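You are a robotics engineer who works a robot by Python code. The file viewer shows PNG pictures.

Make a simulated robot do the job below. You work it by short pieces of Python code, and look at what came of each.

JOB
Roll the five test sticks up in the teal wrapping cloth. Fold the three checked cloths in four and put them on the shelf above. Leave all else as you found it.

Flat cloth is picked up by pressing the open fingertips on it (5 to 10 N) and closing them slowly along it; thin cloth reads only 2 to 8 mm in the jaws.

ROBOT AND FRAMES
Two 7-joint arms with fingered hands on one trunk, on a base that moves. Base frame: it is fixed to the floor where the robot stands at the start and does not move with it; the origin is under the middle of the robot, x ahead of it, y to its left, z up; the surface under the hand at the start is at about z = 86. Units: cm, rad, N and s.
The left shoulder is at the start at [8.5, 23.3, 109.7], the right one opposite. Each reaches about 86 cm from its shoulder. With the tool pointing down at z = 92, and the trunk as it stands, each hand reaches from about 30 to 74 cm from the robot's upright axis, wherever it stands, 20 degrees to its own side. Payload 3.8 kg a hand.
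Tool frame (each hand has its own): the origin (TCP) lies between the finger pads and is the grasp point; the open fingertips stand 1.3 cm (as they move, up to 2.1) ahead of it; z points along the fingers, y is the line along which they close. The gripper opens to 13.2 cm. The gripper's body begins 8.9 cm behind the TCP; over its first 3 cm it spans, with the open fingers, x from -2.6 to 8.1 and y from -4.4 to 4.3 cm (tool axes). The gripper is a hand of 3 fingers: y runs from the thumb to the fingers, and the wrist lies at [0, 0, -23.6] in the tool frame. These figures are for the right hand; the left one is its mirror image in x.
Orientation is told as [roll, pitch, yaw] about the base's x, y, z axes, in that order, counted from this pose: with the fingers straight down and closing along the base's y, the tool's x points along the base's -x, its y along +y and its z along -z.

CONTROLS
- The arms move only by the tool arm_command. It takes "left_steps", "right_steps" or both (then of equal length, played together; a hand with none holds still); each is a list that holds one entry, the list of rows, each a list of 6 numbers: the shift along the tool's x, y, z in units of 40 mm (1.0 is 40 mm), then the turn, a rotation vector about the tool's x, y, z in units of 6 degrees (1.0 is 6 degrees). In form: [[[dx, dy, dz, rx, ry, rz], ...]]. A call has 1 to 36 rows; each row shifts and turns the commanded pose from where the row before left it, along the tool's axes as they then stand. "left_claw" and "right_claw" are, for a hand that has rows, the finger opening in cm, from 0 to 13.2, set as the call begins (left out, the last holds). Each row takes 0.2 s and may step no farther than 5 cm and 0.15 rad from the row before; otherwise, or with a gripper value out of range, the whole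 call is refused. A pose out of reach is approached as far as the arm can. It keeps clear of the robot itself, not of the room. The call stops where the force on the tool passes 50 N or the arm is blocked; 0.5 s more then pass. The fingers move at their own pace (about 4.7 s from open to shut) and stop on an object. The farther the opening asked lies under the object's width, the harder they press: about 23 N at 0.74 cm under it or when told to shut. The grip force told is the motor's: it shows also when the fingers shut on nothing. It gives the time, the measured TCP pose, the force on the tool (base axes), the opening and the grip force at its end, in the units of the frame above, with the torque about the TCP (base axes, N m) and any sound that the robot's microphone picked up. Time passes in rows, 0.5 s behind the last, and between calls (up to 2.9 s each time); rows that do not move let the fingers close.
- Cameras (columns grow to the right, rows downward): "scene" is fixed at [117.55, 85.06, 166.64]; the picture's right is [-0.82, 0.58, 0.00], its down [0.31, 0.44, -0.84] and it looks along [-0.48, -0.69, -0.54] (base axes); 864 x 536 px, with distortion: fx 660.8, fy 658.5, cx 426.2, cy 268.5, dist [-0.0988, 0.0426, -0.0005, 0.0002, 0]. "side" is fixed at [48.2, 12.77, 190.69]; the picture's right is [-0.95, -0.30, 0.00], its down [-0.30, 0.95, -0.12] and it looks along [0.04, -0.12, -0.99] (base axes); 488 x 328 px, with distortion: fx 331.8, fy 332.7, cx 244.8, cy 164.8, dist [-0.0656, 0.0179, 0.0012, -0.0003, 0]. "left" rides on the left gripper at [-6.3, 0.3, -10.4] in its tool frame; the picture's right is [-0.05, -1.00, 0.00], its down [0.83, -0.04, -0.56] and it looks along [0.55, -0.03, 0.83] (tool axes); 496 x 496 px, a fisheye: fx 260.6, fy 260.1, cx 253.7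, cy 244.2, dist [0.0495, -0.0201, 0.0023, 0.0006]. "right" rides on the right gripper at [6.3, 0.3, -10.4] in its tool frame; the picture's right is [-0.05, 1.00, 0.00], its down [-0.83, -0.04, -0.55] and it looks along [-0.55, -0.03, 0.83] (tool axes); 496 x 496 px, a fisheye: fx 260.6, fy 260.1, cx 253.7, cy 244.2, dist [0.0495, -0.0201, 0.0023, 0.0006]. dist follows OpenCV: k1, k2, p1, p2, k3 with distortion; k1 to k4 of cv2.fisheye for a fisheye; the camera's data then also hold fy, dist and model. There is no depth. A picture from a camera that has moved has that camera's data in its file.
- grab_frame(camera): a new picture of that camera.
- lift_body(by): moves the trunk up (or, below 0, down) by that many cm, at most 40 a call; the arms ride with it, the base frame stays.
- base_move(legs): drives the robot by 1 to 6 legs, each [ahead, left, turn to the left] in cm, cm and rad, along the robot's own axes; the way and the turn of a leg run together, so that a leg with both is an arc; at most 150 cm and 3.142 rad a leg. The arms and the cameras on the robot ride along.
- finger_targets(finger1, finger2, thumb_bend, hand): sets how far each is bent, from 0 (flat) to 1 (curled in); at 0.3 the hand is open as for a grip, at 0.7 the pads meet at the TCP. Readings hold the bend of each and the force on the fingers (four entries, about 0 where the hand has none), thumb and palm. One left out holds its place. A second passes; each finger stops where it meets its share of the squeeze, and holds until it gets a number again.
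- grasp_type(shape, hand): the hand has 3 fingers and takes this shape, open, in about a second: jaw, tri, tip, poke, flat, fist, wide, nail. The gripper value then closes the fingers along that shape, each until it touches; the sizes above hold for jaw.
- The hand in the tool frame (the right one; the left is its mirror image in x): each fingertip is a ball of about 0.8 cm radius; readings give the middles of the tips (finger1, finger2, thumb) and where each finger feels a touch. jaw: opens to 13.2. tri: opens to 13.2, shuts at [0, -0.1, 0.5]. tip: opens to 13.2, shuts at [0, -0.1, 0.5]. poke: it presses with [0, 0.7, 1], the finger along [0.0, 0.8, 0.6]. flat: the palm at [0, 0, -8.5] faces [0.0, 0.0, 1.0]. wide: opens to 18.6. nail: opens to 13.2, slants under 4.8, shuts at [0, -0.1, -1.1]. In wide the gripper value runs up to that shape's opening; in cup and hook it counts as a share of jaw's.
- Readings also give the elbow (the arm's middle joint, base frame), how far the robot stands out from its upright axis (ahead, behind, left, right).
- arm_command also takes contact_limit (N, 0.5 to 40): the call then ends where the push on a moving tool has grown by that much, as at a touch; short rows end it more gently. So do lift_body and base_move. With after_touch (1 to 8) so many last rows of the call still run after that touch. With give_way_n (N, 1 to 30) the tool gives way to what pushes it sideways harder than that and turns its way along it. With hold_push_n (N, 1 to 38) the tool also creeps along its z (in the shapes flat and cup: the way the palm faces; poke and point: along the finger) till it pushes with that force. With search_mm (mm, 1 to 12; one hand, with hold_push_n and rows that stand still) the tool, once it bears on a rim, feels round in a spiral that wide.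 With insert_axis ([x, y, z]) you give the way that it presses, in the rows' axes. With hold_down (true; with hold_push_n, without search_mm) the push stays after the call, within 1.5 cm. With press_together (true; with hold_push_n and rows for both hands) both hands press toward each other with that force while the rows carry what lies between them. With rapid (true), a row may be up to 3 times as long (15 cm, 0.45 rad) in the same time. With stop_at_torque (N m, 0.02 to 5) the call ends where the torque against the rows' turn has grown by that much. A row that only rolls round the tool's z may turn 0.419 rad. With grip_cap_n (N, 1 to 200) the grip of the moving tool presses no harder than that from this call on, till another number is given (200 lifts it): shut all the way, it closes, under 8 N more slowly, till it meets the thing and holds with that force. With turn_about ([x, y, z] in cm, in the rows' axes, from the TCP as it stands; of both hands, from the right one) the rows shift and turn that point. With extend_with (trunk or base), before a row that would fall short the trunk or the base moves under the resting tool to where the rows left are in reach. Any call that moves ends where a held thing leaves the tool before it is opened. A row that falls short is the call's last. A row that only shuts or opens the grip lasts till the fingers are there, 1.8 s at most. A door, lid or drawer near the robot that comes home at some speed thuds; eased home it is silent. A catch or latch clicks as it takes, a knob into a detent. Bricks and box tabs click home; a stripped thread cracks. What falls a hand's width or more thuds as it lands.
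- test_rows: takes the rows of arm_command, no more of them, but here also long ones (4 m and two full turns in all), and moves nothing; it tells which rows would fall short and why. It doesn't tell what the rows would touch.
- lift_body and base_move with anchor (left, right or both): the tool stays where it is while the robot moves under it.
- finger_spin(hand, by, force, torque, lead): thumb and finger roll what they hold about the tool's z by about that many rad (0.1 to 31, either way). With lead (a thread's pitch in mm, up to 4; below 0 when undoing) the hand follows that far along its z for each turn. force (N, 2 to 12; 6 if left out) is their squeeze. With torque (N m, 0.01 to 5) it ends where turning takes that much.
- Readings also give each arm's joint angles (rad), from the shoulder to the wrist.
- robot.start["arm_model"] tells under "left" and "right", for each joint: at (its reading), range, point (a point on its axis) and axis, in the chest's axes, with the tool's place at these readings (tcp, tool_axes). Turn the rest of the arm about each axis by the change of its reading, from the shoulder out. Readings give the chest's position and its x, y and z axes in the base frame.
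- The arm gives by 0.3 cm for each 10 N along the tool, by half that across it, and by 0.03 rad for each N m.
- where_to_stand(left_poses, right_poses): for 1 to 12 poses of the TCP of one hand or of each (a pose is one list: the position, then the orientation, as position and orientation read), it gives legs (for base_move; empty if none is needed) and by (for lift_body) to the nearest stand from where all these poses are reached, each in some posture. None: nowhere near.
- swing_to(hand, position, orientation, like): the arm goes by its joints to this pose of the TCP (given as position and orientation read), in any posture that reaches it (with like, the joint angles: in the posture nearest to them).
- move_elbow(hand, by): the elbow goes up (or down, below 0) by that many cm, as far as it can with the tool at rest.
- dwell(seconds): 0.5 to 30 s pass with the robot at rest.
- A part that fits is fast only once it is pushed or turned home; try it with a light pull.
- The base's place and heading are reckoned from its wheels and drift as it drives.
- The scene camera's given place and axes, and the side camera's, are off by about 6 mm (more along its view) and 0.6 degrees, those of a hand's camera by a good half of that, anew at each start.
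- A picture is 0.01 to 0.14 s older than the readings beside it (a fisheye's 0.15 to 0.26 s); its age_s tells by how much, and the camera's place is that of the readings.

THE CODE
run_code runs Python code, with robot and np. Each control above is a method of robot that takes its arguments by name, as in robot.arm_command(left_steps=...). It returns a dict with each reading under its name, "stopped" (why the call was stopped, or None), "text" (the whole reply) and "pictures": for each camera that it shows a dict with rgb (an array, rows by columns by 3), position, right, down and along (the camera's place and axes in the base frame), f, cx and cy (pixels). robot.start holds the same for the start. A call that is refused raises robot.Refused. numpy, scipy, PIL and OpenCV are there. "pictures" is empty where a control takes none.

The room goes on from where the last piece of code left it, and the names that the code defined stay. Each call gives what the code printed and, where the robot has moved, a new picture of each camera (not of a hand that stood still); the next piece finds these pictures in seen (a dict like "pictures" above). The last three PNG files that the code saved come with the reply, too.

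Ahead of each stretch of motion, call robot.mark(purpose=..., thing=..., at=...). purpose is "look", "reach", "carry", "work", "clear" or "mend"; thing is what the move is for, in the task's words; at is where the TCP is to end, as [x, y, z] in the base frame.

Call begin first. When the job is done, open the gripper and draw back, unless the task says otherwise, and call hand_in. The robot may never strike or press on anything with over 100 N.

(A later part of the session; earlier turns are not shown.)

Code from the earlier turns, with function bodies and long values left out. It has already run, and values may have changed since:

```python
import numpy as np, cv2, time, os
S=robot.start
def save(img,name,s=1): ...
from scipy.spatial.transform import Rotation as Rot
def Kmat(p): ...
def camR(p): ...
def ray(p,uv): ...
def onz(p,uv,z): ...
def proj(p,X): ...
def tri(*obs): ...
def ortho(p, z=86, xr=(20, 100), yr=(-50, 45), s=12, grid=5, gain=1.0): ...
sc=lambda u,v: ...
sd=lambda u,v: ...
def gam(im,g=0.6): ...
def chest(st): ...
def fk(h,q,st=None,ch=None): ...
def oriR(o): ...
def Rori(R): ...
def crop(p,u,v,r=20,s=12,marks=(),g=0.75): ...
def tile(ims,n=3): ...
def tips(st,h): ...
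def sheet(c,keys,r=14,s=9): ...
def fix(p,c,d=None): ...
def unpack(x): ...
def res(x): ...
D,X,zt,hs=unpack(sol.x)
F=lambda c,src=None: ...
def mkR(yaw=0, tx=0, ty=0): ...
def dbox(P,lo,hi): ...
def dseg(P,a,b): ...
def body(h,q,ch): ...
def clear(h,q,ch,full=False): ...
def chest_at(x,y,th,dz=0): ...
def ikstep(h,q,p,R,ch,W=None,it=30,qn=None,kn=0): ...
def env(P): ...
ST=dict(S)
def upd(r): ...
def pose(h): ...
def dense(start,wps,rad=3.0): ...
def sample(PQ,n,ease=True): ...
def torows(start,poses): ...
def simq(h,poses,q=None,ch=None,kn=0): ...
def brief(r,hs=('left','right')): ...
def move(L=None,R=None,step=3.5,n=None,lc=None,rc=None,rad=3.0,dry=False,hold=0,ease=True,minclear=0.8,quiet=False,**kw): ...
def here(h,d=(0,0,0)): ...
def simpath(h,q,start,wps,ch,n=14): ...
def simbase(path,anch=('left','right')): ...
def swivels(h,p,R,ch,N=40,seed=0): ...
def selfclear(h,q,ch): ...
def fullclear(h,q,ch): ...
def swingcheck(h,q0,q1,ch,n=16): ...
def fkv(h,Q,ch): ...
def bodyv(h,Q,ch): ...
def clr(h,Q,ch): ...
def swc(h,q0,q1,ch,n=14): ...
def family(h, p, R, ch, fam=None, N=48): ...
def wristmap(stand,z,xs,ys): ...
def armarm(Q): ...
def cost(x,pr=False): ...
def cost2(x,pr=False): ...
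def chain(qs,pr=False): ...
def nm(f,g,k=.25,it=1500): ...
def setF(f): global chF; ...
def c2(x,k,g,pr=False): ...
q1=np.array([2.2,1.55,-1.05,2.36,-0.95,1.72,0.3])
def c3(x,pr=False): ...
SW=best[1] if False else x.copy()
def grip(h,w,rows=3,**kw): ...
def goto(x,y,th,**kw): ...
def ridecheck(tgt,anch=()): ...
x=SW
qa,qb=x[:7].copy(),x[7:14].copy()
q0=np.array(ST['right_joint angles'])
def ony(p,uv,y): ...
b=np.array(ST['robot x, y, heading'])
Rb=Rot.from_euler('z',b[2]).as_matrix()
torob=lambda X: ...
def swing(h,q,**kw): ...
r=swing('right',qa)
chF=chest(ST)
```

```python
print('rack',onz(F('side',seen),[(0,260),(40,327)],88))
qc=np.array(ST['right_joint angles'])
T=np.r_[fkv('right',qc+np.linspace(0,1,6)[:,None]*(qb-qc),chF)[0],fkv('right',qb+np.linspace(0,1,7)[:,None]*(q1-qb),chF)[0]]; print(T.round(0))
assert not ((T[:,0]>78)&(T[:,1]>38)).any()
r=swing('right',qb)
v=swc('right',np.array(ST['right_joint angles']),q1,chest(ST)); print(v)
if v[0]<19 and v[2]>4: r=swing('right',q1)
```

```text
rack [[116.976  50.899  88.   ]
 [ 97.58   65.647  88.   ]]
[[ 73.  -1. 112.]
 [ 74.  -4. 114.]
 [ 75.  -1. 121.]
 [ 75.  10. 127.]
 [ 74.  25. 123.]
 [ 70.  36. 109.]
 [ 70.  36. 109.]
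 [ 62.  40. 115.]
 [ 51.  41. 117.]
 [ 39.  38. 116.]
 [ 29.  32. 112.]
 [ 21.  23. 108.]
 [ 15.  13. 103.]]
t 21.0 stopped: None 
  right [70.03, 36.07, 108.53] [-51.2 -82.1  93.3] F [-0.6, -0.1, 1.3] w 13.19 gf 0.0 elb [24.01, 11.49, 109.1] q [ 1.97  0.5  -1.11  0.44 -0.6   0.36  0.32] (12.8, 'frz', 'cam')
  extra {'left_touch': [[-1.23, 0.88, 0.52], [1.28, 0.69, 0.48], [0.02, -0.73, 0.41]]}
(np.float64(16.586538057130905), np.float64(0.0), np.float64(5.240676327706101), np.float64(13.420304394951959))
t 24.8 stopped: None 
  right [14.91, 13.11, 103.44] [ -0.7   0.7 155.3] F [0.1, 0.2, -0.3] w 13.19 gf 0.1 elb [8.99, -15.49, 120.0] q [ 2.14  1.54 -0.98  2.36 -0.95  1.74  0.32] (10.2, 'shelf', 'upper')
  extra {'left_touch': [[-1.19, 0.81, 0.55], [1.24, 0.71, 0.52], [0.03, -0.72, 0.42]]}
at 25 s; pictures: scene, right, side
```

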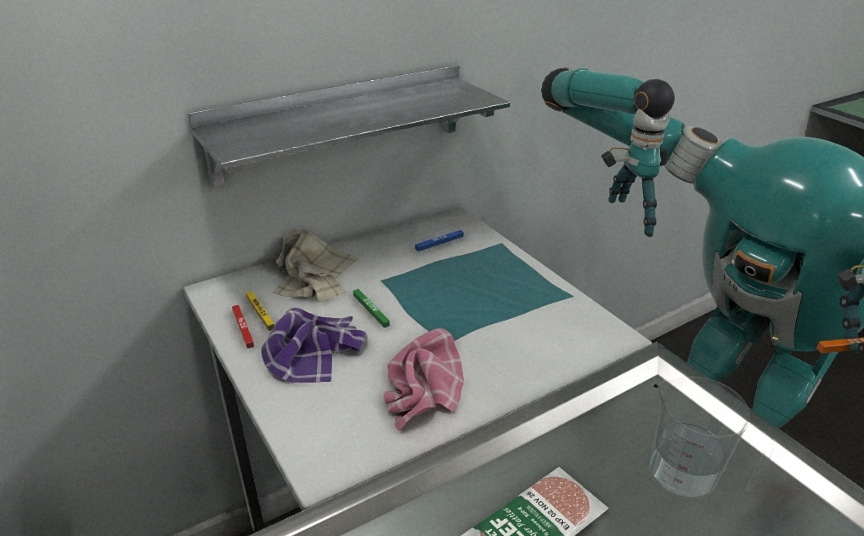

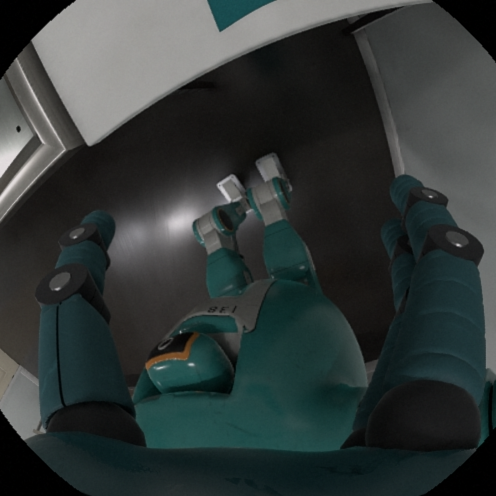

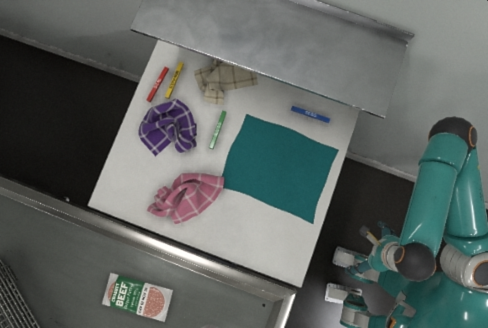

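```python
def arcpts(b0,b1,n=12):
    b0=np.array(b0,float);b1=np.array(b1,float); d=b1[2]-b0[2]; v=b1[:2]-b0[:2]; out=[]
    for s in np.linspace(0,1,n+1):
        if abs(d)<1e-3: w=s*v
        else: a=d*(s-1)/2; w=np.array([[np.cos(a),-np.sin(a)],[np.sin(a),np.cos(a)]])@v*np.sin(s*d/2)/np.sin(d/2)
        out.append(np.r_[b0[:2]+w,b0[2]+s*d])
    return out
def ridecheck(tgt,anch=(),b0=None,qs=None):
    b0=ST['robot x, y, heading'] if b0 is None else b0; out={}
    for h in('left','right'):
        q=np.array(ST[h+'_joint angles'] if qs is None else qs[h]); p,R,_,_=fk(h,q,ch=chest_at(*b0)); cs=[]
        for b_ in arcpts(b0,tgt):
            ch=chest_at(*b_)
            if h in anch: q,e=ikstep(h,q,p,R,ch)
            cs.append(np.round(clr(h,q,ch)[0][0],1))
        print(' ',h,np.array(cs),fk(h,q,ch=ch)[0].round(1),q.round(2)); out[h]=q
    return out
for B2 in([4,29,-.95],[4,25,-1.1]):
    print(B2); qs=ridecheck(B2); ch=chest_at(*B2); q=qs['left']; cur=fk('left',q,ch=ch)[:2]
    for nm_,w in [('place',[((47.5,-3.4,92),mkR(-94)),((47.5,-3.4,87.8),mkR(-94))]),('green',[((48,-3.5,92),mkR(-94)),((63.9,-8.5,92),mkR(-92)),((63.9,-8.5,87.6),mkR(-92))]),
      ('place',[((63,-8,92),mkR(-92)),((44.5,-3.2,92),mkR(-94)),((44.5,-3.2,88),mkR(-94))]),
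      ('preblue',[((44,-4,91),mkR(-90)),((39,-14,90),mkR(-20,0,-5))]),('blue',[((37,-22,90),mkR(-2.6,0,-5)),((37,-22,87.6),mkR(-2.6,0,-5))])]:
        q,cur,c,e,el=simpath('left',q,cur,w,ch); print('  ',nm_,q.round(2),c,e,el)
```

```text
[4, 29, -0.95]
  left [15.2 14.5  9.5  4.8  1.6  1.   2.   5.5 10.3 10.3  9.9 10.3 11.7] [ 48.1  13.9 104. ] [ 2.33  1.67 -1.34  2.15 -1.05  1.74 -1.06]
  right [10.5 12.1 10.7  9.4  8.4  7.5  6.9  6.4  6.2  6.2  6.5  6.9  7.6] [  5.6  -9.1 103.4] [ 2.14  1.54 -0.98  2.36 -0.95  1.74  0.32]
   place [ 2.05  1.14 -1.51  1.78 -1.39  1.42 -1.19] (9.3, 'table', 'hand') 0.0 [ 57.8  24.4 115.4]
   green [ 2.    0.99 -1.51  1.03 -1.36  1.49 -1.76] (6.3, 'shelf', 'fore') 0.0 [ 56.3  20.4 112.9]
   place [ 2.07  1.11 -1.51  1.84 -1.39  1.42 -1.09] (6.7, 'shelf', 'fore') 0.0 [ 57.3  23.5 115.7]
   preblue [ 2.19  0.8  -1.56  1.52 -1.35  1.35  0.2 ] (2.9, 'shelf', 'fore') 0.0 [ 51.7  14.9 117. ]
   blue [ 2.17  0.51 -1.58  1.07 -1.33  1.36  0.34] (1.1, 'shelf', 'fore') 0.0 [ 45.2   8.7 114.3]
[4, 25, -1.1]
  left [15.2 13.8  8.1  3.4  1.4  2.2  6.2 11.7 10.6 10.7 12.  14.8 11.8] [ 45.4   3.5 104. ] [ 2.33  1.67 -1.34  2.15 -1.05  1.74 -1.06]
  right [10.5 11.7  9.8  8.2  6.9  5.9  5.2  4.8  4.8  5.   5.6  6.4  7.6] [ -0.1 -12.9 103.4] [ 2.14  1.54 -0.98  2.36 -0.95  1.74  0.32]
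   place [ 2.02  1.49 -1.53  2.08 -1.4   1.38 -1.11] (9.3, 'table', 'hand') 0.0 [ 59.9  23.3 116.4]
   green [ 1.95  1.41 -1.54  1.43 -1.35  1.43 -1.65] (6.3, 'shelf', 'fore') 0.0 [ 59.8  20.9 114.8]
   place [ 2.04  1.45 -1.52  2.14 -1.4   1.38 -1.  ] (6.7, 'shelf', 'fore') 0.0 [ 59.7  22.1 116.6]
   preblue [ 2.16  1.14 -1.56  1.88 -1.39  1.34  0.36] (2.9, 'shelf', 'fore') 0.0 [ 55.8  12.4 117.7]
   blue [ 2.14  0.89 -1.59  1.54 -1.39  1.32  0.57] (0.9, 'shelf', 'fore') 0.0 [ 51.4   5.8 115.8]
at 25 s; pictures: none, as the robot has not moved
```

```python
def legto(b,t):
    d=t[2]-b[2]; a=b[2]+d/2; v=np.array(t[:2])-np.array(b[:2]); k=1 if abs(d)<1e-3 else np.sin(d/2)/(d/2)
    return [float((np.cos(a)*v[0]+np.sin(a)*v[1])/k),float((-np.sin(a)*v[0]+np.cos(a)*v[1])/k),float(d)]
def goto(*tg,**kw):
    b=ST['robot x, y, heading']; legs=[]
    for t in tg: legs.append(legto(b,t)); b=t
    r=upd(robot.base_move(legs=legs,**kw)); print('base',np.round(ST['robot x, y, heading'],3),'chest',ST['chest position']); brief(r); return r
W1=[-12,32,-.62]; B2=[4,25,-1.1]
ridecheck(W1); ridecheck(B2,b0=W1)
robot.mark(purpose='carry',thing='orange test stick',at=[45.4,3.5,104])
r=goto(W1,B2)
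```

```text
left [15.2 14.7 13.9 11.2  8.7  6.6  5.1  4.4  4.5  5.5  7.2  9.4 11.9] [ 34.6  32.  104. ] [ 2.33  1.67 -1.34  2.15 -1.05  1.74 -1.06]
  right [10.5 12.3 11.   9.8  8.7  7.8  7.   6.3  5.7  5.3  5.1  5.   5. ] [  1.8  -3.6 103.4] [ 2.14  1.54 -0.98  2.36 -0.95  1.74  0.32]
  left [11.9 13.8 13.1 12.5 12.1 11.8 11.8 12.1 12.8 13.9 15.3 14.2 11.8] [ 45.4   3.5 104. ] [ 2.33  1.67 -1.34  2.15 -1.05  1.74 -1.06]
  right [5.  5.  5.1 5.2 5.4 5.6 5.8 6.  6.3 6.6 6.9 7.2 7.6] [ -0.1 -12.9 103.4] [ 2.14  1.54 -0.98  2.36 -0.95  1.74  0.32]
base [ 0.55  26.87  -0.971] chest [2.8, 23.84, 108.22]
t 32.6 stopped: stopped in leg 2: the robot was blocked (the scanner: something stands in the base's way); the commanded pose is now the measured one 
  left [44.39, 11.08, 104.07] [ -0.3  -0.1 -85.6] F [-0.3, 0.3, -0.4] w 0.88 gf 12.4 elb [54.51, 38.49, 120.99] q [ 2.33  1.67 -1.34  2.15 -1.05  1.74 -1.06] (13.9, 'beak', 'upper')
  right [1.46, -11.05, 103.44] [-0.7  0.6 97.2] F [0.0, -0.2, 0.0] w 13.19 gf 0.0 elb [-26.0, -21.21, 120.01] q [ 2.14  1.54 -0.98  2.36 -0.95  1.74  0.32] (6.0, 'wall', 'upper')
  extra {'left_touch': [[-1.23, 0.8, 0.43], [1.18, 0.69, 0.49], [-0.05, -0.56, 0.41]], 'stops so far': 1, 'stopped in leg 2': "the robot was blocked (the scanner: something stands in the base's way); the commanded pose is now the measured one"}
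at 33 s; pictures: scene, right, left, side
```

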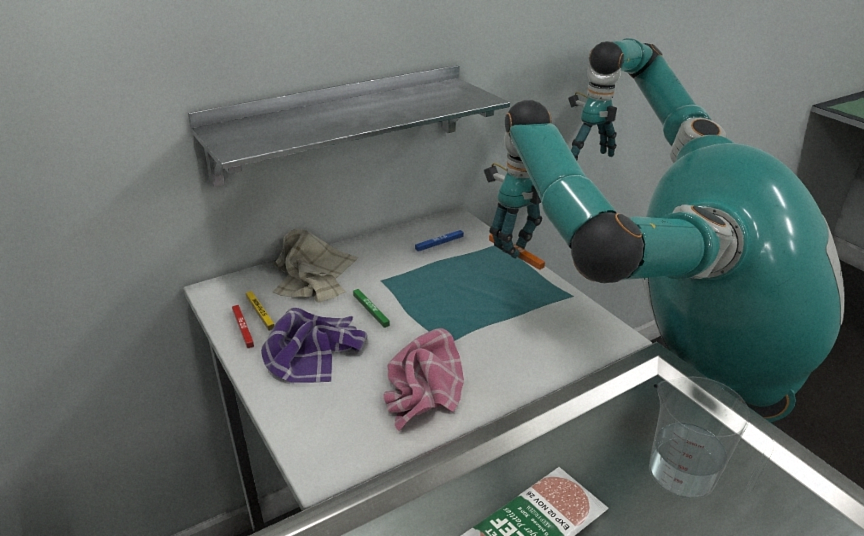

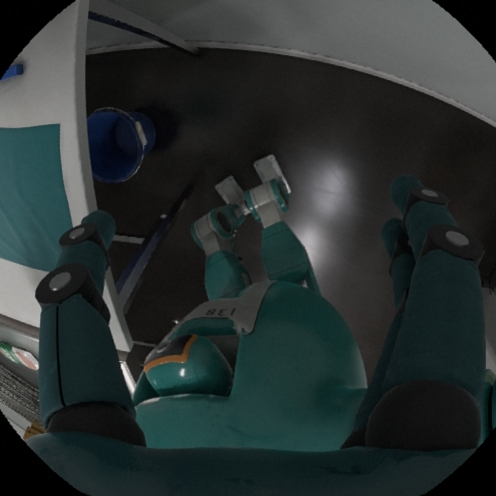

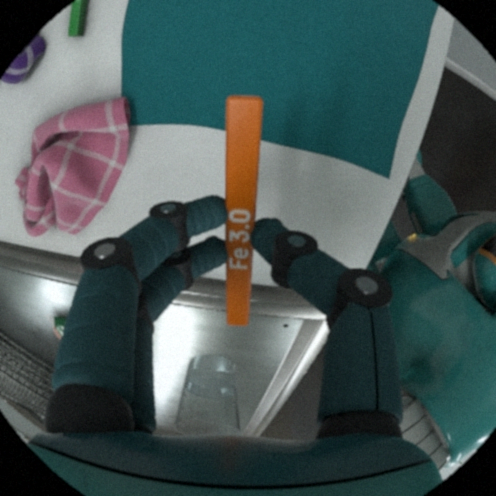

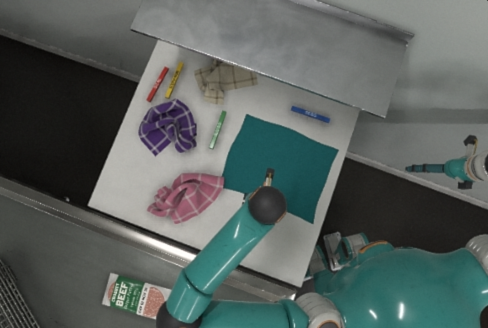

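```python
print(r['text'][-900:])
save(crop(F('right',seen),150,170,r=150,s=4,g=.42),'a.png')
pl=F('left',seen)
for k,uv in [('tealNL',(390,179)),('grL',(76,36))]: print(k,X[k].round(1),proj(pl,X[k]).round(1))
ims=[crop(pl,*proj(pl,X[k])[0],r=16,s=10,marks=proj(pl,X[k])) for k in('tealNL','grL','purp','tabNL')]
kp2=[fk(h,ST[h+'_joint angles'],ST)[2][5] for h in('left','right')]+list(tips(ST,'right'))+list(tips(ST,'left'))
for c in('scene','side'):
    pp=F(c,seen); ims+=[crop(pp,*proj(pp,v)[0],r=27,s=6,marks=proj(pp,kp2)) for v in (kp2[0],kp2[1],kp2[4],kp2[7])]
save(tile(ims,4),'b.png')
```

```text
54.51, 38.49, 120.99]
right_position: [1.46, -11.05, 103.44]
right_orientation: [-0.012, 0.011, 1.697]
right_force: [0.0, -0.2, 0.0]
right_ft_torque: [0.03, 0.01, 0.0]
right_grip_width: 13.19
right_grip_force: 0.0
right_shape: jaw
right_bend: [0.3, 0.3, 0.3]
right_finger forces: [0.0, 0.1, 0.1, 0.1, 0.0, 0.1]
right_fingertips: [[1.18, 7.42, 0.54], [-1.17, 7.41, 0.55], [-0.03, -7.45, 0.41]]
right_joint angles: [2.145, 1.538, -0.981, 2.36, -0.951, 1.744, 0.318]
right_elbow: [-26.0, -21.21, 120.01]
trunk travel left (down, up): [-38.3, 9.9]
robot x, y, heading: [0.55, 26.87, -0.971]
stands out: [46.0, 28.0, 58.0, 56.0]
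chest position: [2.8, 23.84, 108.22]
chest axes: [[0.5078, -0.742, -0.4377], [0.8252, 0.5648, 0.0], [0.2472, -0.3612, 0.8991]]
stops so far: 1
stopped in leg 2: the robot was blocked (the scanner: something stands in the base's way); the commanded pose is now the measured one
tealNL [26.6 11.4 86.2] [[389.4 176.4]]
grL [64.2 -2.  87.4] [[73.7 30.6]]
at 33 s; pictures: a.png, b.png
```

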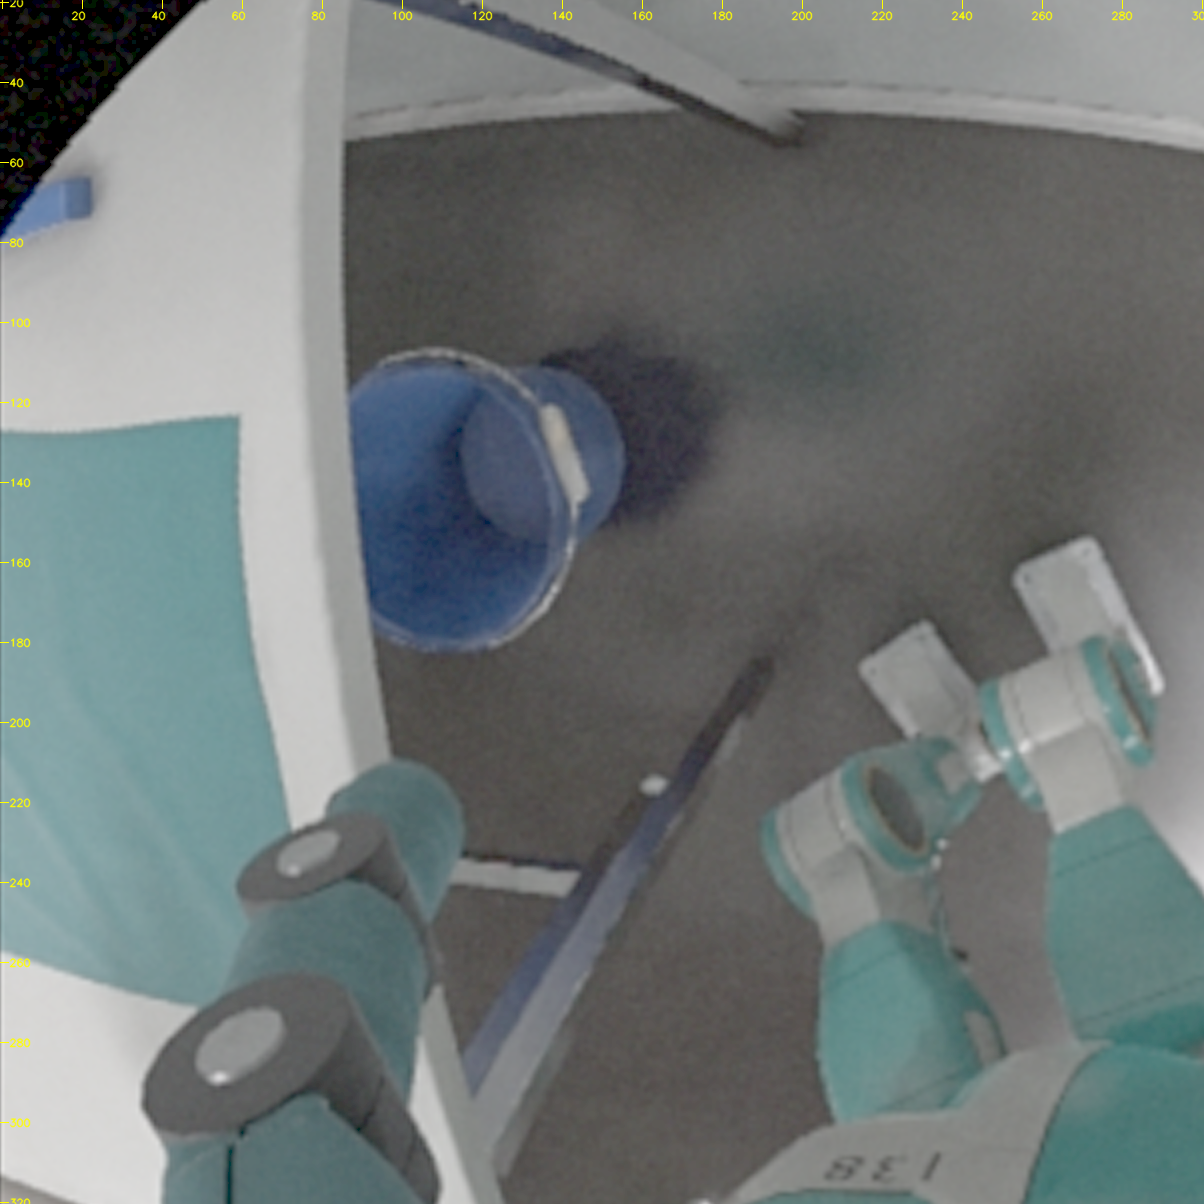

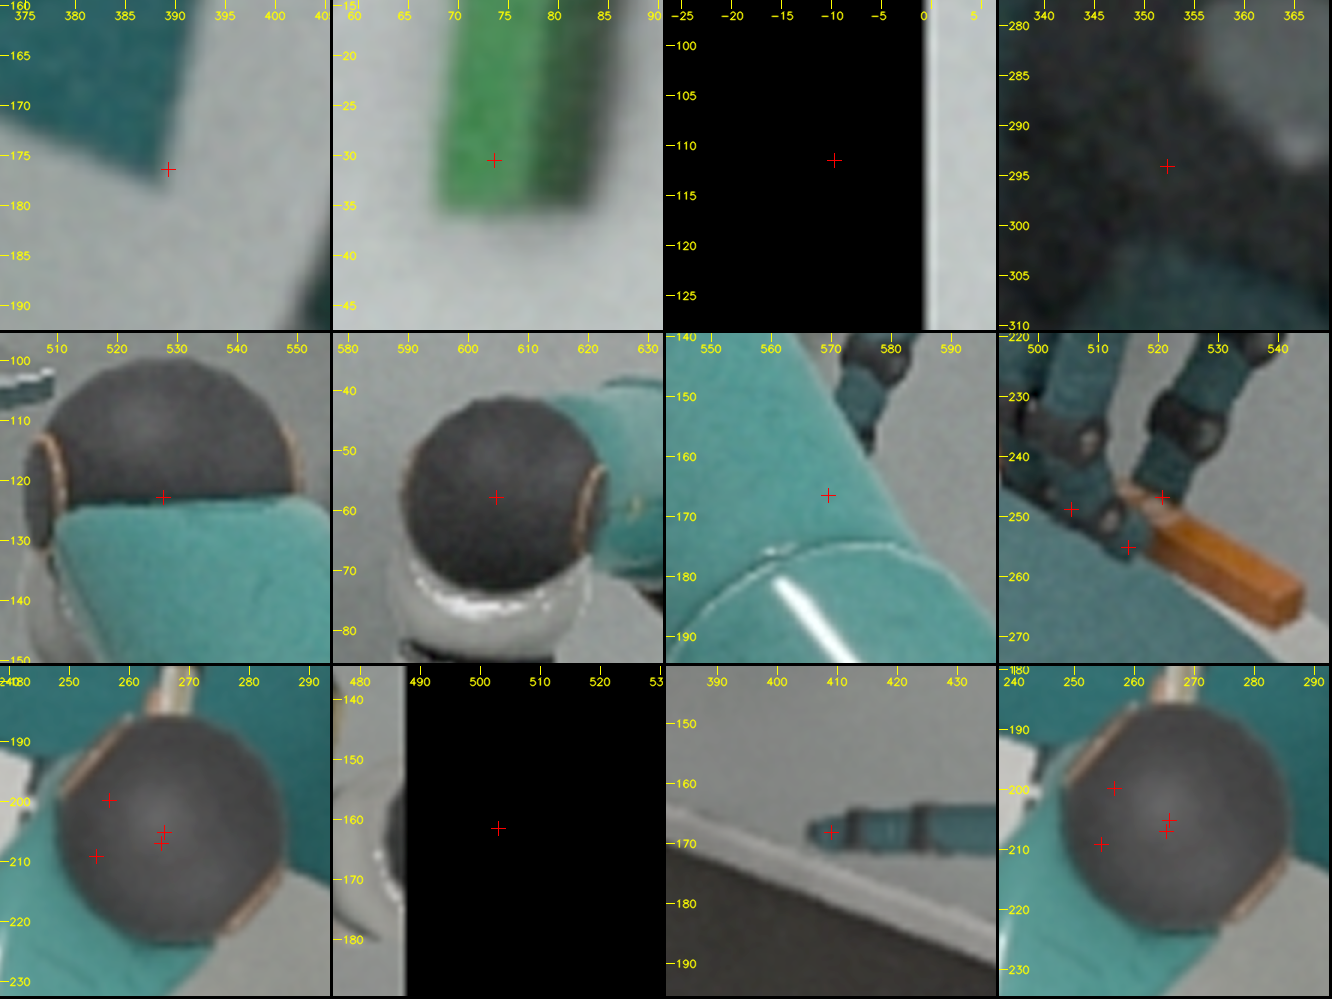

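```python
pr=F('right',seen); b=np.array(ST['robot x, y, heading']); Rb=Rot.from_euler('z',b[2]).as_matrix()
for n_,uv in [('legNL',(190,185)),('legNR',(197,55)),('bucket edge',(156,135)),('steel foot',(163,216))]:
    v=onz(pr,uv,0); print(n_,v.round(1),torob(v))
ch=chest(ST); q=np.array(ST['left_joint angles']); cur=pose('left'); print(fk('left',q,ch=ch)[2][1])
for nm_,w in [('place',[((47.5,-3.4,92),mkR(-94)),((47.5,-3.4,87.8),mkR(-94))]),('green',[((48,-3.5,92),mkR(-94)),((63.9,-8.5,92),mkR(-92)),((63.9,-8.5,87.6),mkR(-92))]),
      ('place',[((63,-8,92),mkR(-92)),((44.5,-3.2,92),mkR(-94)),((44.5,-3.2,88),mkR(-94))]),
      ('preblue',[((44,-4,90),mkR(-90)),((39,-14,89.2),mkR(-20,0,-7))]),('blue',[((37,-22,89),mkR(-2.6,0,-7)),((37,-22,87.7),mkR(-2.6,0,-7))])]:
        q,cur,c,e,el=simpath('left',q,cur,w,ch); print('  ',nm_,q.round(2),c,e,el)
```

```text
legNL [29.5 27.7  0. ] [15.7 24.4  0. ]
legNR [ 26.7 -30.3   0. ] [ 62.  -10.7   0. ]
bucket edge [44.7  4.2  0. ] [43.7 23.7  0. ]
steel foot [44.5 45.1  0. ] [ 9.7 46.5  0. ]
[ 24.593  33.213 109.641]
   place [ 2.03  1.26 -1.51  1.8  -1.39  1.42 -1.27] (9.3, 'table', 'hand') 0.0 [ 55.5  25.1 115.5]
   green [ 1.98  1.07 -1.51  1.   -1.36  1.49 -1.85] (6.3, 'shelf', 'fore') 0.0 [ 53.9  19.6 112.9]
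   place [ 2.05  1.24 -1.51  1.88 -1.39  1.41 -1.17] (6.7, 'shelf', 'fore') 0.0 [ 55.2  24.4 115.8]
   preblue [ 2.14  0.95 -1.56  1.64 -1.4   1.31  0.18] (4.1, 'shelf', 'fore') 0.0 [ 51.1  15.9 116.6]
   blue [ 2.14  0.68 -1.57  1.25 -1.37  1.32  0.36] (2.1, 'shelf', 'fore') 0.0 [ 45.8   9.2 114.6]
at 33 s; pictures: none, as the robot has not moved
```

```python
robot.mark(purpose='carry',thing='orange test stick',at=[47.6,-3.3,87.7])
move(L=[((47.6,-2.5,94),mkR(-94.5)),((47.6,-3.3,89),mkR(-94.5))])
r=move(L=[((47.6,-3.3,87.2),mkR(-94.5))],n=6,ease=False,contact_limit=2)
```

```text
t 34.5 stopped: None 
  left [47.6, -3.31, 88.93] [  0.1   0.  -94.6] F [-0.3, 0.2, 0.2] w 0.88 gf 11.9 elb [55.51, 25.4, 115.6] q [ 2.02  1.26 -1.48  1.8  -1.38  1.45 -1.28] (10.4, 'table', 'hand')
  extra {'left_touch': [[-1.23, 0.81, 0.43], [1.19, 0.86, 0.48], [0.01, -0.55, 0.36]], 'stops so far': 1}
t 36.5 stopped: stopped in row 6 (left hand): the force on the tool changed by as much as was asked; the commanded pose now lies on the row's line, as far along as the tool got 
  left [47.54, -3.33, 87.54] [  0.    0.  -94.6] F [-0.1, -0.4, 0.8] w 0.88 gf 11.1 elb [55.5, 25.2, 115.39] q [ 2.02  1.25 -1.51  1.8  -1.4   1.41 -1.28] (9.0, 'table', 'hand')
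  extra {'left_touch': [[-1.23, 0.84, 0.49], [1.29, 0.72, 0.48], [0.05, -0.54, 0.36]], 'stops so far': 1, 'stopped in row 6 (left hand)': "the force on the tool changed by as much as was asked; the commanded pose now lies on the row's line, as far along as the tool got"}
at 36 s; pictures: scene, left, side
```

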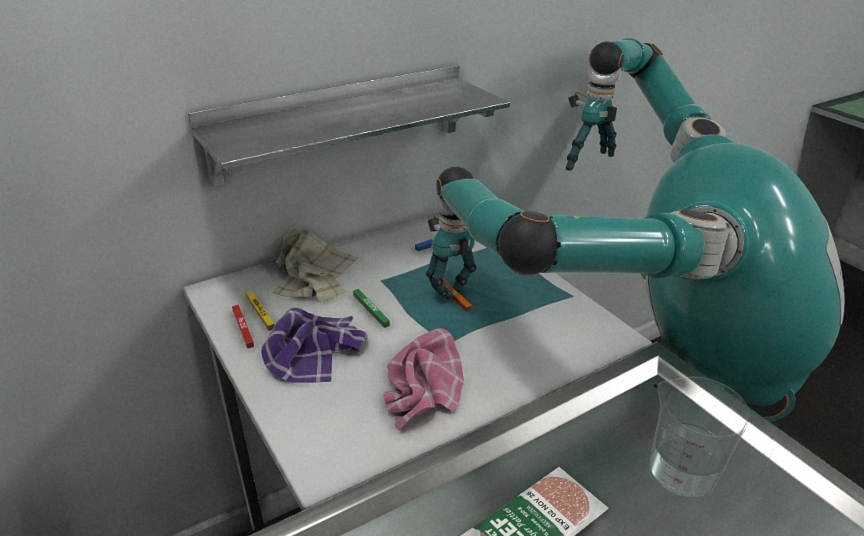

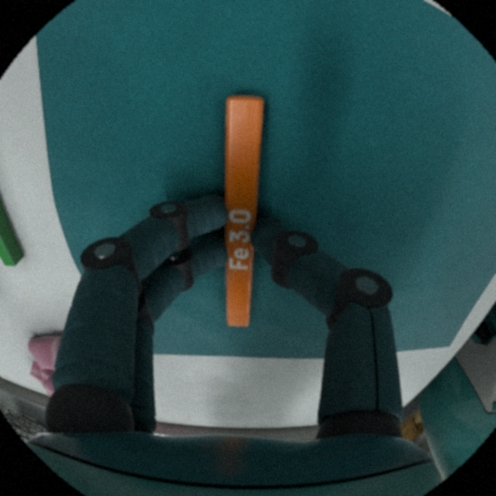

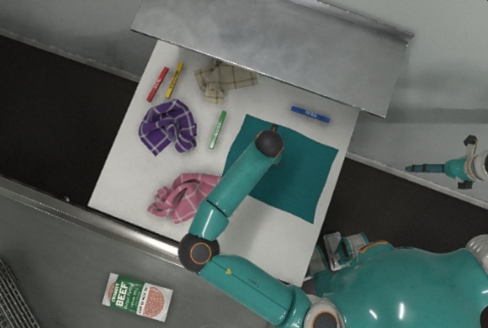

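```python
_brief=brief
def brief(r,hs=('left','right')):
    print('t',r.get('time'),'stopped:',r.get('stopped'))
    for h in hs:
        print(' ',h,np.round(ST[h+'_position'],2),np.degrees(ST[h+'_orientation']).round(1),'F',ST[h+'_force'],'w',ST[h+'_grip_width'],'gf',ST[h+'_grip_force'],'elb',np.round(ST[h+'_elbow']),'q',np.round(ST[h+'_joint angles'],2),clear(h,ST[h+'_joint angles'],chest(ST)))
    ex=[k for k in r if k not in S and 'touch' not in k and 'stop' not in k and 'mean force' not in k]
    if ex: print('  extra',{k:r[k] for k in ex})
robot.mark(purpose='clear',thing='orange test stick',at=[47.6,-3.3,91])
grip('left',3.0,rows=2)
robot.mark(purpose='reach',thing='green test stick',at=[64,-8.2,87.5])
move(L=[here('left',(0,0,4)),((62,-7.6,92),mkR(-92.2)),((64.0,-8.2,90),mkR(-92.2))],rad=2)
```

```text
t 37.8 stopped: None
  left [47.57 -3.31 87.5 ] [  0.    0.  -94.6] F [0.3, -0.2, -0.1] w 2.84 gf 0.1 elb [ 55.  25. 115.] q [ 2.02  1.26 -1.51  1.8  -1.4   1.41 -1.28] (9.1, 'table', 'hand')
t 39.9 stopped: None
  left [64.05 -8.12 90.03] [ -0.4   0.  -92.1] F [-0.3, 0.2, 0.2] w 2.86 gf 0.0 elb [ 54.  20. 114.] q [ 1.99  1.08 -1.46  1.   -1.37  1.56 -1.86] (7.0, 'shelf', 'fore')
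at 40 s; pictures: scene, left, side
```

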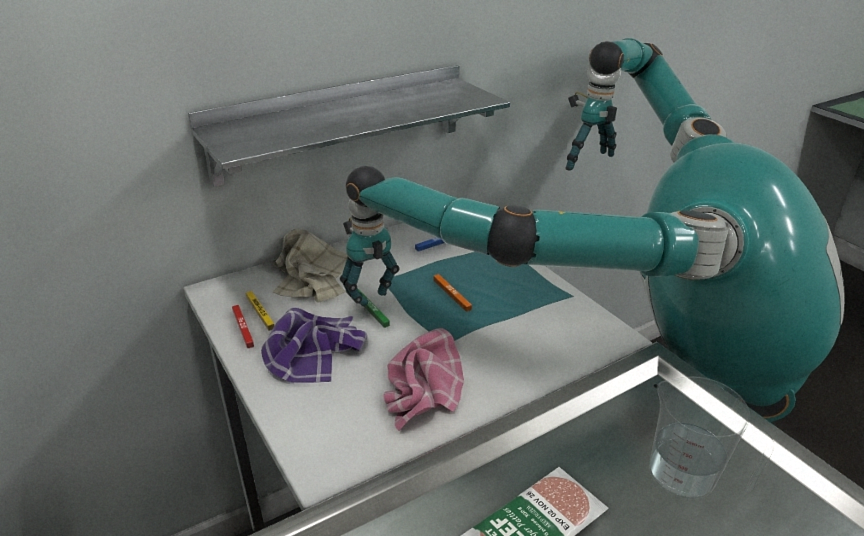

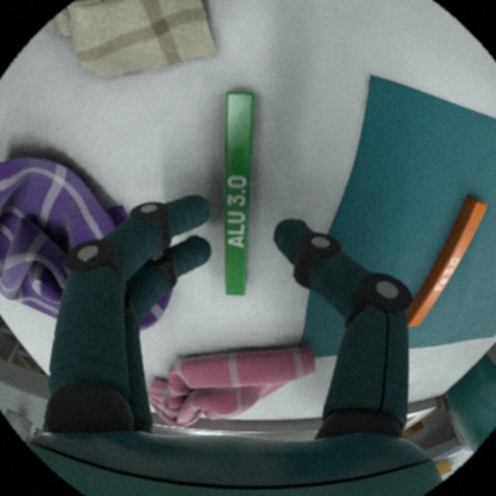

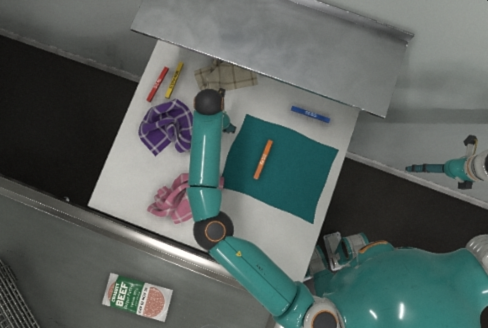

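```python
def stick(cam,a,b,z=87.42):
    E=onz(F(cam,seen),[a,b],z); d=E[0]-E[1]; print('ends',E[:,:2].round(2).tolist(),'mid',E.mean(0).round(2),'len',np.linalg.norm(d).round(2),'ang',np.degrees(np.arctan2(d[1],d[0])).round(1)); return E.mean(0),np.degrees(np.arctan2(d[1],d[0]))
m,a=stick('left',(240,94),(235.5,294)); stick('left',(478,199),(415,325),87.6)
move(L=[((m[0],m[1],87.55),mkR(a))],n=3,contact_limit=4)
grip('left',0,grip_cap_n=12)
assert 0.7<ST['left_grip_width']<1.8
robot.mark(purpose='carry',thing='green test stick',at=[46.0,-3.2,88.8])
move(L=[here('left',(0,0,3.5)),((47,-3.4,91.5),mkR(-94.5)),((46.0,-3.2,89.6),mkR(-94.5))],rad=2)
```

```text
ends [[64.04, -14.29], [64.47, -1.65]] mid [64.25 -7.97 87.42] len 12.64 ang -91.9
ends [[47.86, -9.78], [48.11, 3.02]] mid [47.98 -3.38 87.6 ] len 12.8 ang -91.1
t 41.3 stopped: None
  left [64.26 -7.94 87.49] [  0.3   0.1 -92. ] F [-0.1, 0.3, 0.3] w 2.86 gf 0.0 elb [ 54.  20. 113.] q [ 1.96  1.08 -1.5   1.02 -1.37  1.49 -1.85] (8.4, 'shelf', 'fore')
t 42.8 stopped: None
  left [64.28 -7.94 87.52] [  0.3   0.1 -92. ] F [-0.2, -0.2, 0.2] w 0.95 gf 11.7 elb [ 54.  20. 113.] q [ 1.96  1.08 -1.5   1.02 -1.37  1.49 -1.85] (8.4, 'shelf', 'fore')
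t 45.0 stopped: None
  left [45.98 -3.27 89.58] [  0.    0.  -94.1] F [0.3, 0.4, -0.2] w 0.95 gf 12.0 elb [ 55.  25. 116.] q [ 2.05  1.25 -1.48  1.84 -1.37  1.45 -1.23] (10.7, 'shelf', 'fore')
at 45 s; pictures: scene, left, side
```

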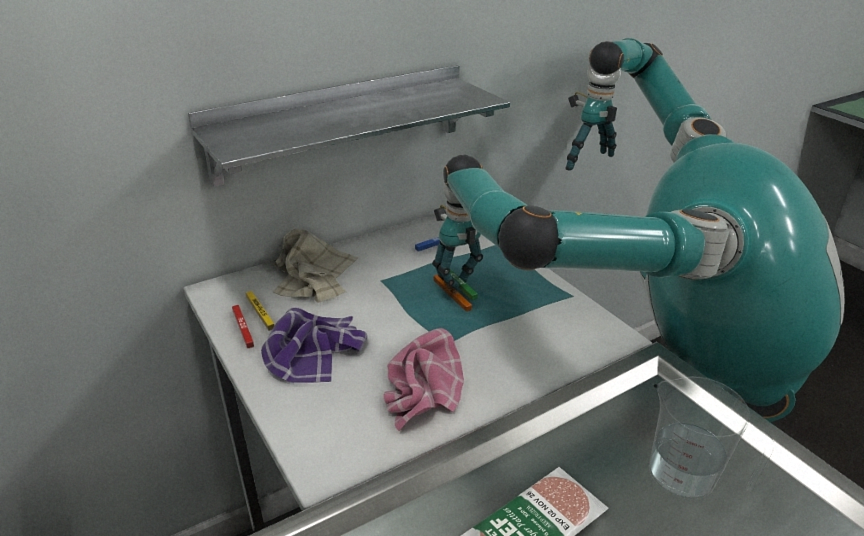

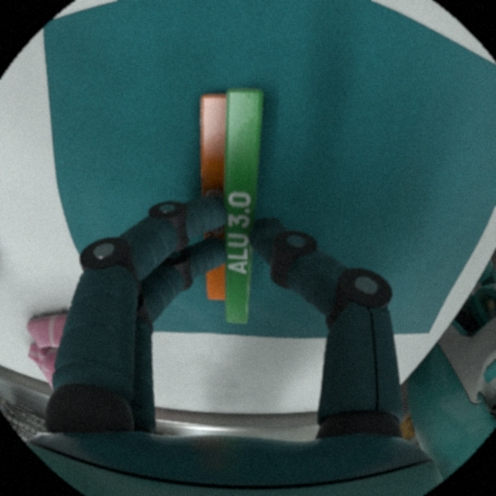

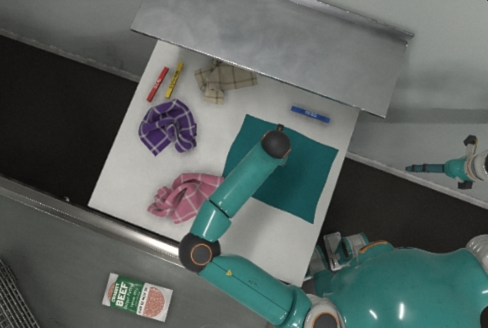

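```python
pl=F('left',seen)
print('orange far edge',onz(pl,[(201.5,97),(207.5,298)],87.5)); print('green far edge',onz(pl,[(227.5,92),(226.5,321)],89.5)); print('green near edge',onz(pl,[(263,92),(247,321)],89.5))
print('orange by scene',onz(F('scene',seen),[(436,276),(469,304)],87.5))
save(tile([crop(pl,232,100,r=40,s=7),crop(pl,228,305,r=40,s=7)],2),'a.png')
```

```text
orange far edge [[47.504 -9.405 87.5  ]
 [48.554  3.06  87.5  ]]
green far edge [[46.138 -9.57  89.5  ]
 [47.109  3.113 89.5  ]]
green near edge [[44.799 -9.528 89.5  ]
 [45.824  3.132 89.5  ]]
orange by scene [[47.096 -9.381 87.5  ]
 [47.589  2.581 87.5  ]]
at 45 s; pictures: a.png
```

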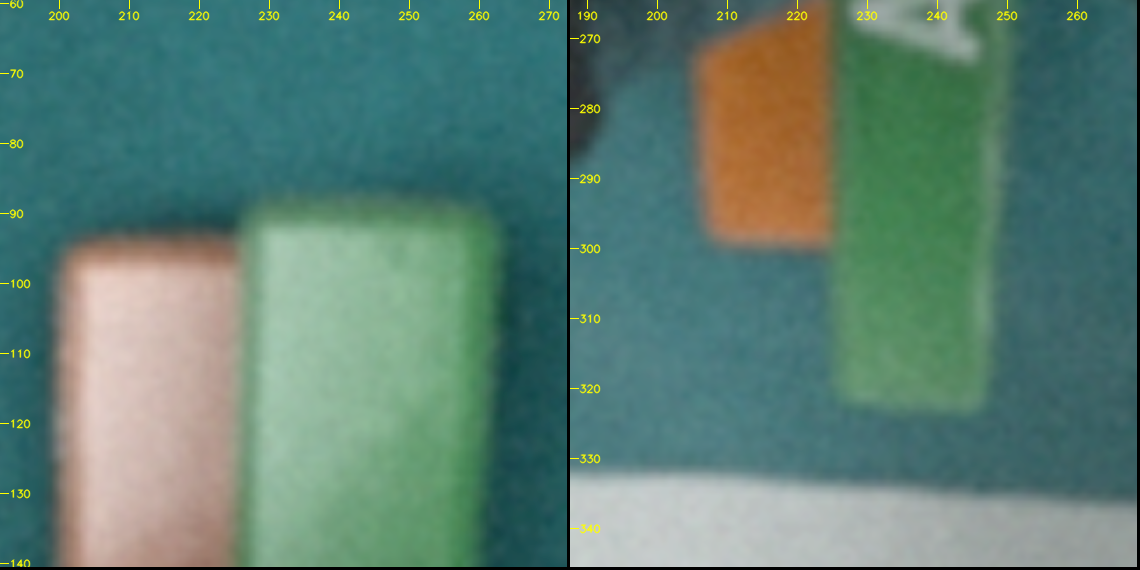

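```python
move(L=[((45.82,-3.25,88.8),mkR(-94.3))],n=2,ease=False)
robot.mark(purpose='clear',thing='green test stick',at=[45.8,-3.3,90.5])
grip('left',3.0,rows=2)
robot.mark(purpose='reach',thing='blue test stick',at=[37.1,-21.6,87.7])
move(L=[here('left',(0,0,1.6)),((43,-8,90.4),mkR(-55,0,-5)),((38.5,-15,89.5),mkR(-10,0,-7)),((37.1,-21.5,89.1),mkR(-2.6,0,-7))],rad=1.5)
```

```text
t 45.8 stopped: None
  left [45.84 -3.25 88.77] [ -0.1   0.1 -94.7] F [-0.2, 0.0, -0.5] w 0.95 gf 11.7 elb [ 55.  25. 116.] q [ 2.03  1.25 -1.48  1.84 -1.38  1.44 -1.23] (10.3, 'table', 'hand')
t 47.2 stopped: None
  left [45.86 -3.25 88.82] [ -0.1   0.  -94.6] F [-0.5, -0.1, -0.1] w 2.92 gf 0.1 elb [ 55.  25. 116.] q [ 2.03  1.25 -1.48  1.84 -1.38  1.44 -1.23] (10.3, 'table', 'hand')
t 51.1 stopped: None
  left [ 37.09 -21.57  89.18] [-7.  -0.5 -2.4] F [0.3, -0.7, 0.2] w 2.94 gf 0.0 elb [ 46.  10. 115.] q [ 2.15  0.7  -1.54  1.27 -1.38  1.35  0.38] (1.7, 'shelf', 'fore')
at 51 s; pictures: scene, left, side
```

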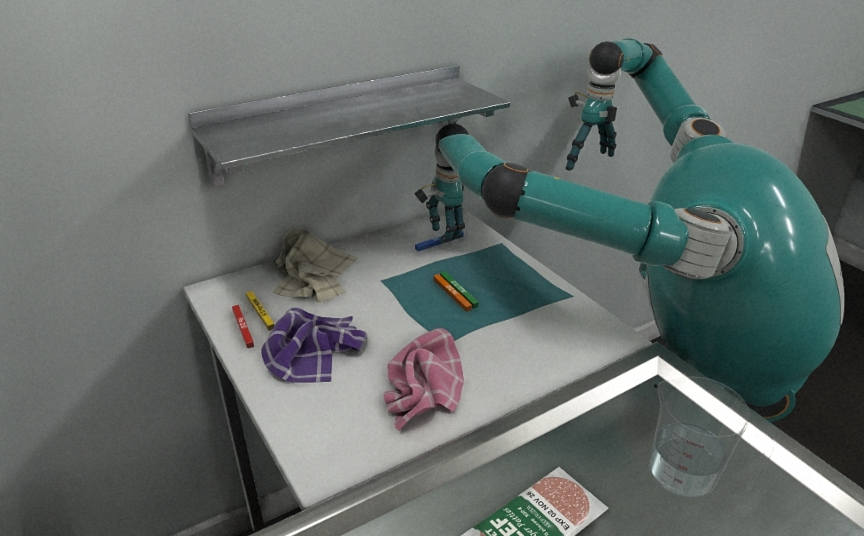

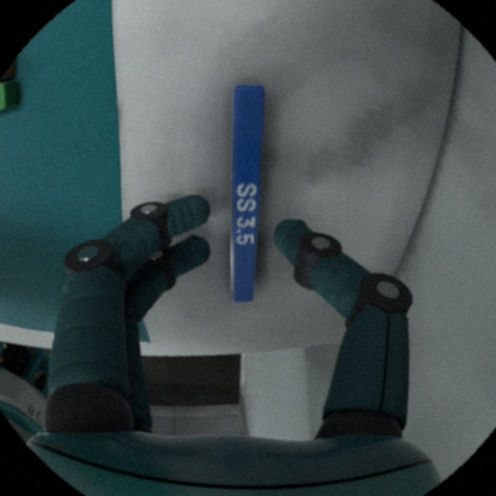

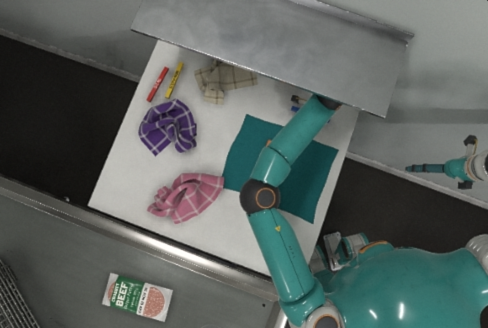

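```python
m,a=stick('left',(250.5,86.5),(244,301))
print('green now',onz(F('scene',seen),[(443,273),(476.5,301)],87.5))
move(L=[((m[0],m[1],87.55),mkR(a,0,-3))],n=3,contact_limit=4)
grip('left',0,grip_cap_n=12)
assert 0.7<ST['left_grip_width']<1.8
robot.mark(purpose='carry',thing='blue test stick',at=[44.3,-3.1,88.8])
p0,R0_=pose('left')
move(L=[((p0[0],p0[1]+1,88.5),R0_),((37.5,-12,89.2),mkR(-15,0,-3)),((41,-5,90.6),mkR(-70)),((44.2,-3.1,89.6),mkR(-94.5))],rad=1.5)
```

```text
ends [[43.65, -22.21], [30.84, -21.8]] mid [ 37.24 -22.01  87.42] len 12.82 ang -1.8
green now [[45.172 -9.474 87.5  ]
 [45.699  2.632 87.5  ]]
t 52.2 stopped: None
  left [ 37.22 -21.99  87.52] [-2.9  0.1 -2.1] F [-0.3, 0.1, 0.0] w 2.94 gf 0.0 elb [ 45.   8. 114.] q [ 2.12  0.62 -1.54  1.13 -1.35  1.41  0.31] (3.1, 'shelf', 'fore')
t 53.8 stopped: None
  left [ 37.21 -21.98  87.5 ] [-2.9  0.1 -2. ] F [-0.4, 0.0, -0.2] w 0.99 gf 12.1 elb [ 45.   8. 114.] q [ 2.12  0.62 -1.54  1.14 -1.35  1.41  0.31] (3.1, 'shelf', 'fore')
t 57.7 stopped: None
  left [44.19 -3.07 89.49] [  0.1  -0.4 -94.4] F [0.0, 0.2, -0.1] w 1.0 gf 12.2 elb [ 55.  25. 116.] q [ 2.04  1.24 -1.46  1.89 -1.39  1.45 -1.17] (11.0, 'table', 'hand')
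at 58 s; pictures: scene, left, side
```

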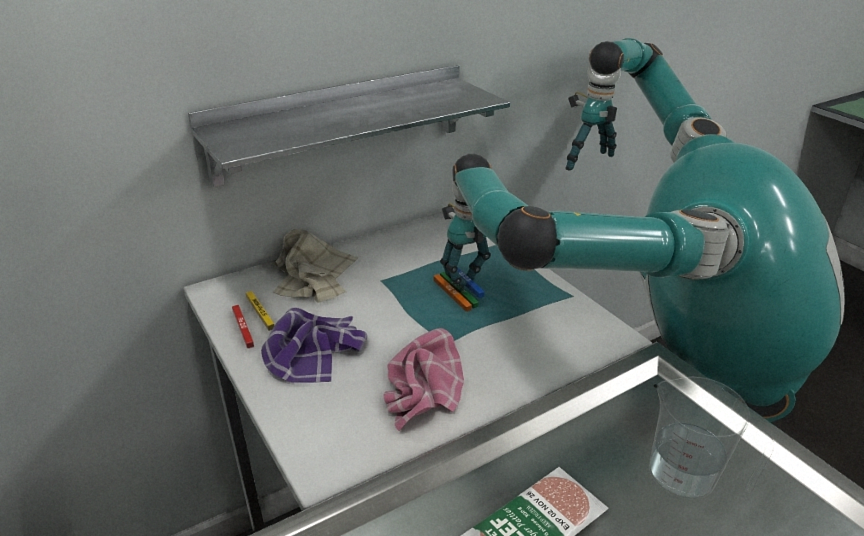

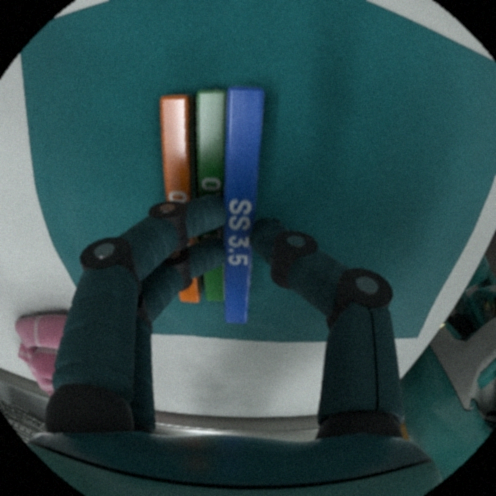

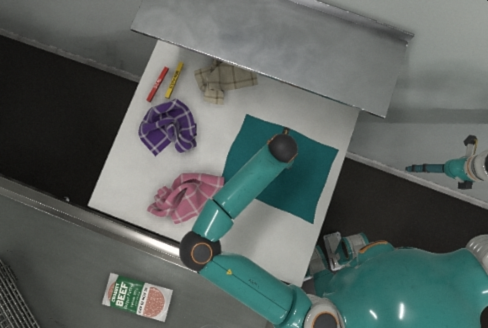

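```python
pl=F('left',seen)
print('green far edge',onz(pl,[(197,93),(205,299)],87.5)); print('blue far edge',onz(pl,[(228,89),(226.5,321)],89.4))
b0=np.array(ST['robot x, y, heading']); Rb=Rot.from_euler('z',b0[2]).as_matrix(); toworld=lambda v:Rb@np.array(v,float)+[b0[0],b0[1],0]
out=[]
for tp in [(28,-32,103),(24,-40,98),(20,-45,95),(26,-38,92),(16,-50,95),(27,-28,108)]:
    q,cur,c,e,el=simpath('right',np.array(ST['right_joint angles']),pose('right'),[(toworld(tp),pose('right')[1])],chest(ST),n=8)
    row=[]
    for A in([5,10,-1.2],[4.5,10,-1.35],[4,10,-1.5]):
        via=[-.3,19,(A[2]-.97)/2-.05]
        row.append(round(min(clr('right',q,chest_at(*b_))[0][0] for b_ in arcpts(b0,via)+arcpts(via,A)),1))
    print(tp,q.round(2),c,e,torob(el),row)
for A in([5,10,-1.2],[4.5,10,-1.35],[4,10,-1.5]):
    via=[-.3,19,(A[2]-.97)/2-.05]; sh=fk('left',ST['left_joint angles'],ch=chest_at(*A))[2][1]
    print(A,'leg dist',round(min(np.hypot(b_[0]-29.5,b_[1]-27.7) for b_ in arcpts(b0,via)[2:]+arcpts(via,A)),1),sh.round(1),np.hypot(85.2-sh[0],-18.7-sh[1]).round(1))
```

```text
green far edge [[45.879 -9.486 87.5  ]
 [46.954  3.144 87.5  ]]
blue far edge [[44.304 -9.539 89.4  ]
 [45.348  3.213 89.4  ]]
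(28, -32, 103) [ 2.04  2.07 -0.98  2.42 -0.91  1.74 -0.16] (6.4, 'wall', 'upper') 0.0 [  8.6 -54.  119.3] [np.float64(-3.8), np.float64(-0.5), np.float64(3.7)]
(24, -40, 98) [ 1.73  2.53 -1.08  2.47 -1.01  1.48 -0.69] (6.8, 'wall', 'upper') 0.0 [ -4.6 -49.7 122.3] [np.float64(-3.4), np.float64(1.2), np.float64(6.6)]
(20, -45, 95) [ 2.53  2.55 -1.67  2.47 -1.31  1.93 -0.72] (7.1, 'wall', 'upper') 5.85 [ -3.6 -53.2 109. ] [np.float64(-3.6), np.float64(1.5), np.float64(6.9)]
(26, -38, 92) [ 1.13  2.55 -0.86  2.49 -1.01  1.01 -0.7 ] (6.7, 'wall', 'upper') 9.87 [  0.9 -46.3 129.8] [np.float64(-5.5), np.float64(-1.3), np.float64(4.0)]
(16, -50, 95) [ 2.46  2.55 -1.51  2.38 -1.29  1.97 -0.91] (6.5, 'wall', 'cam') 14.32 [ -4.2 -52.9 110.4] [np.float64(-4.2), np.float64(1.1), np.float64(6.1)]
(27, -28, 108) [ 2.19  1.86 -0.88  2.36 -0.76  1.88  0.1 ] (6.3, 'wall', 'upper') 0.0 [ 14.7 -53.1 120.2] [np.float64(-1.2), np.float64(1.5), np.float64(5.1)]
[5, 10, -1.2] leg dist 29.1 [ 29.9  10.5 109. ] 62.5
[4.5, 10, -1.35] leg dist 29.0 [ 29.2   6.7 109. ] 61.5
[4, 10, -1.5] leg dist 29.0 [ 28.    3.1 109. ] 61.2
at 58 s; pictures: none, as the robot has not moved
```

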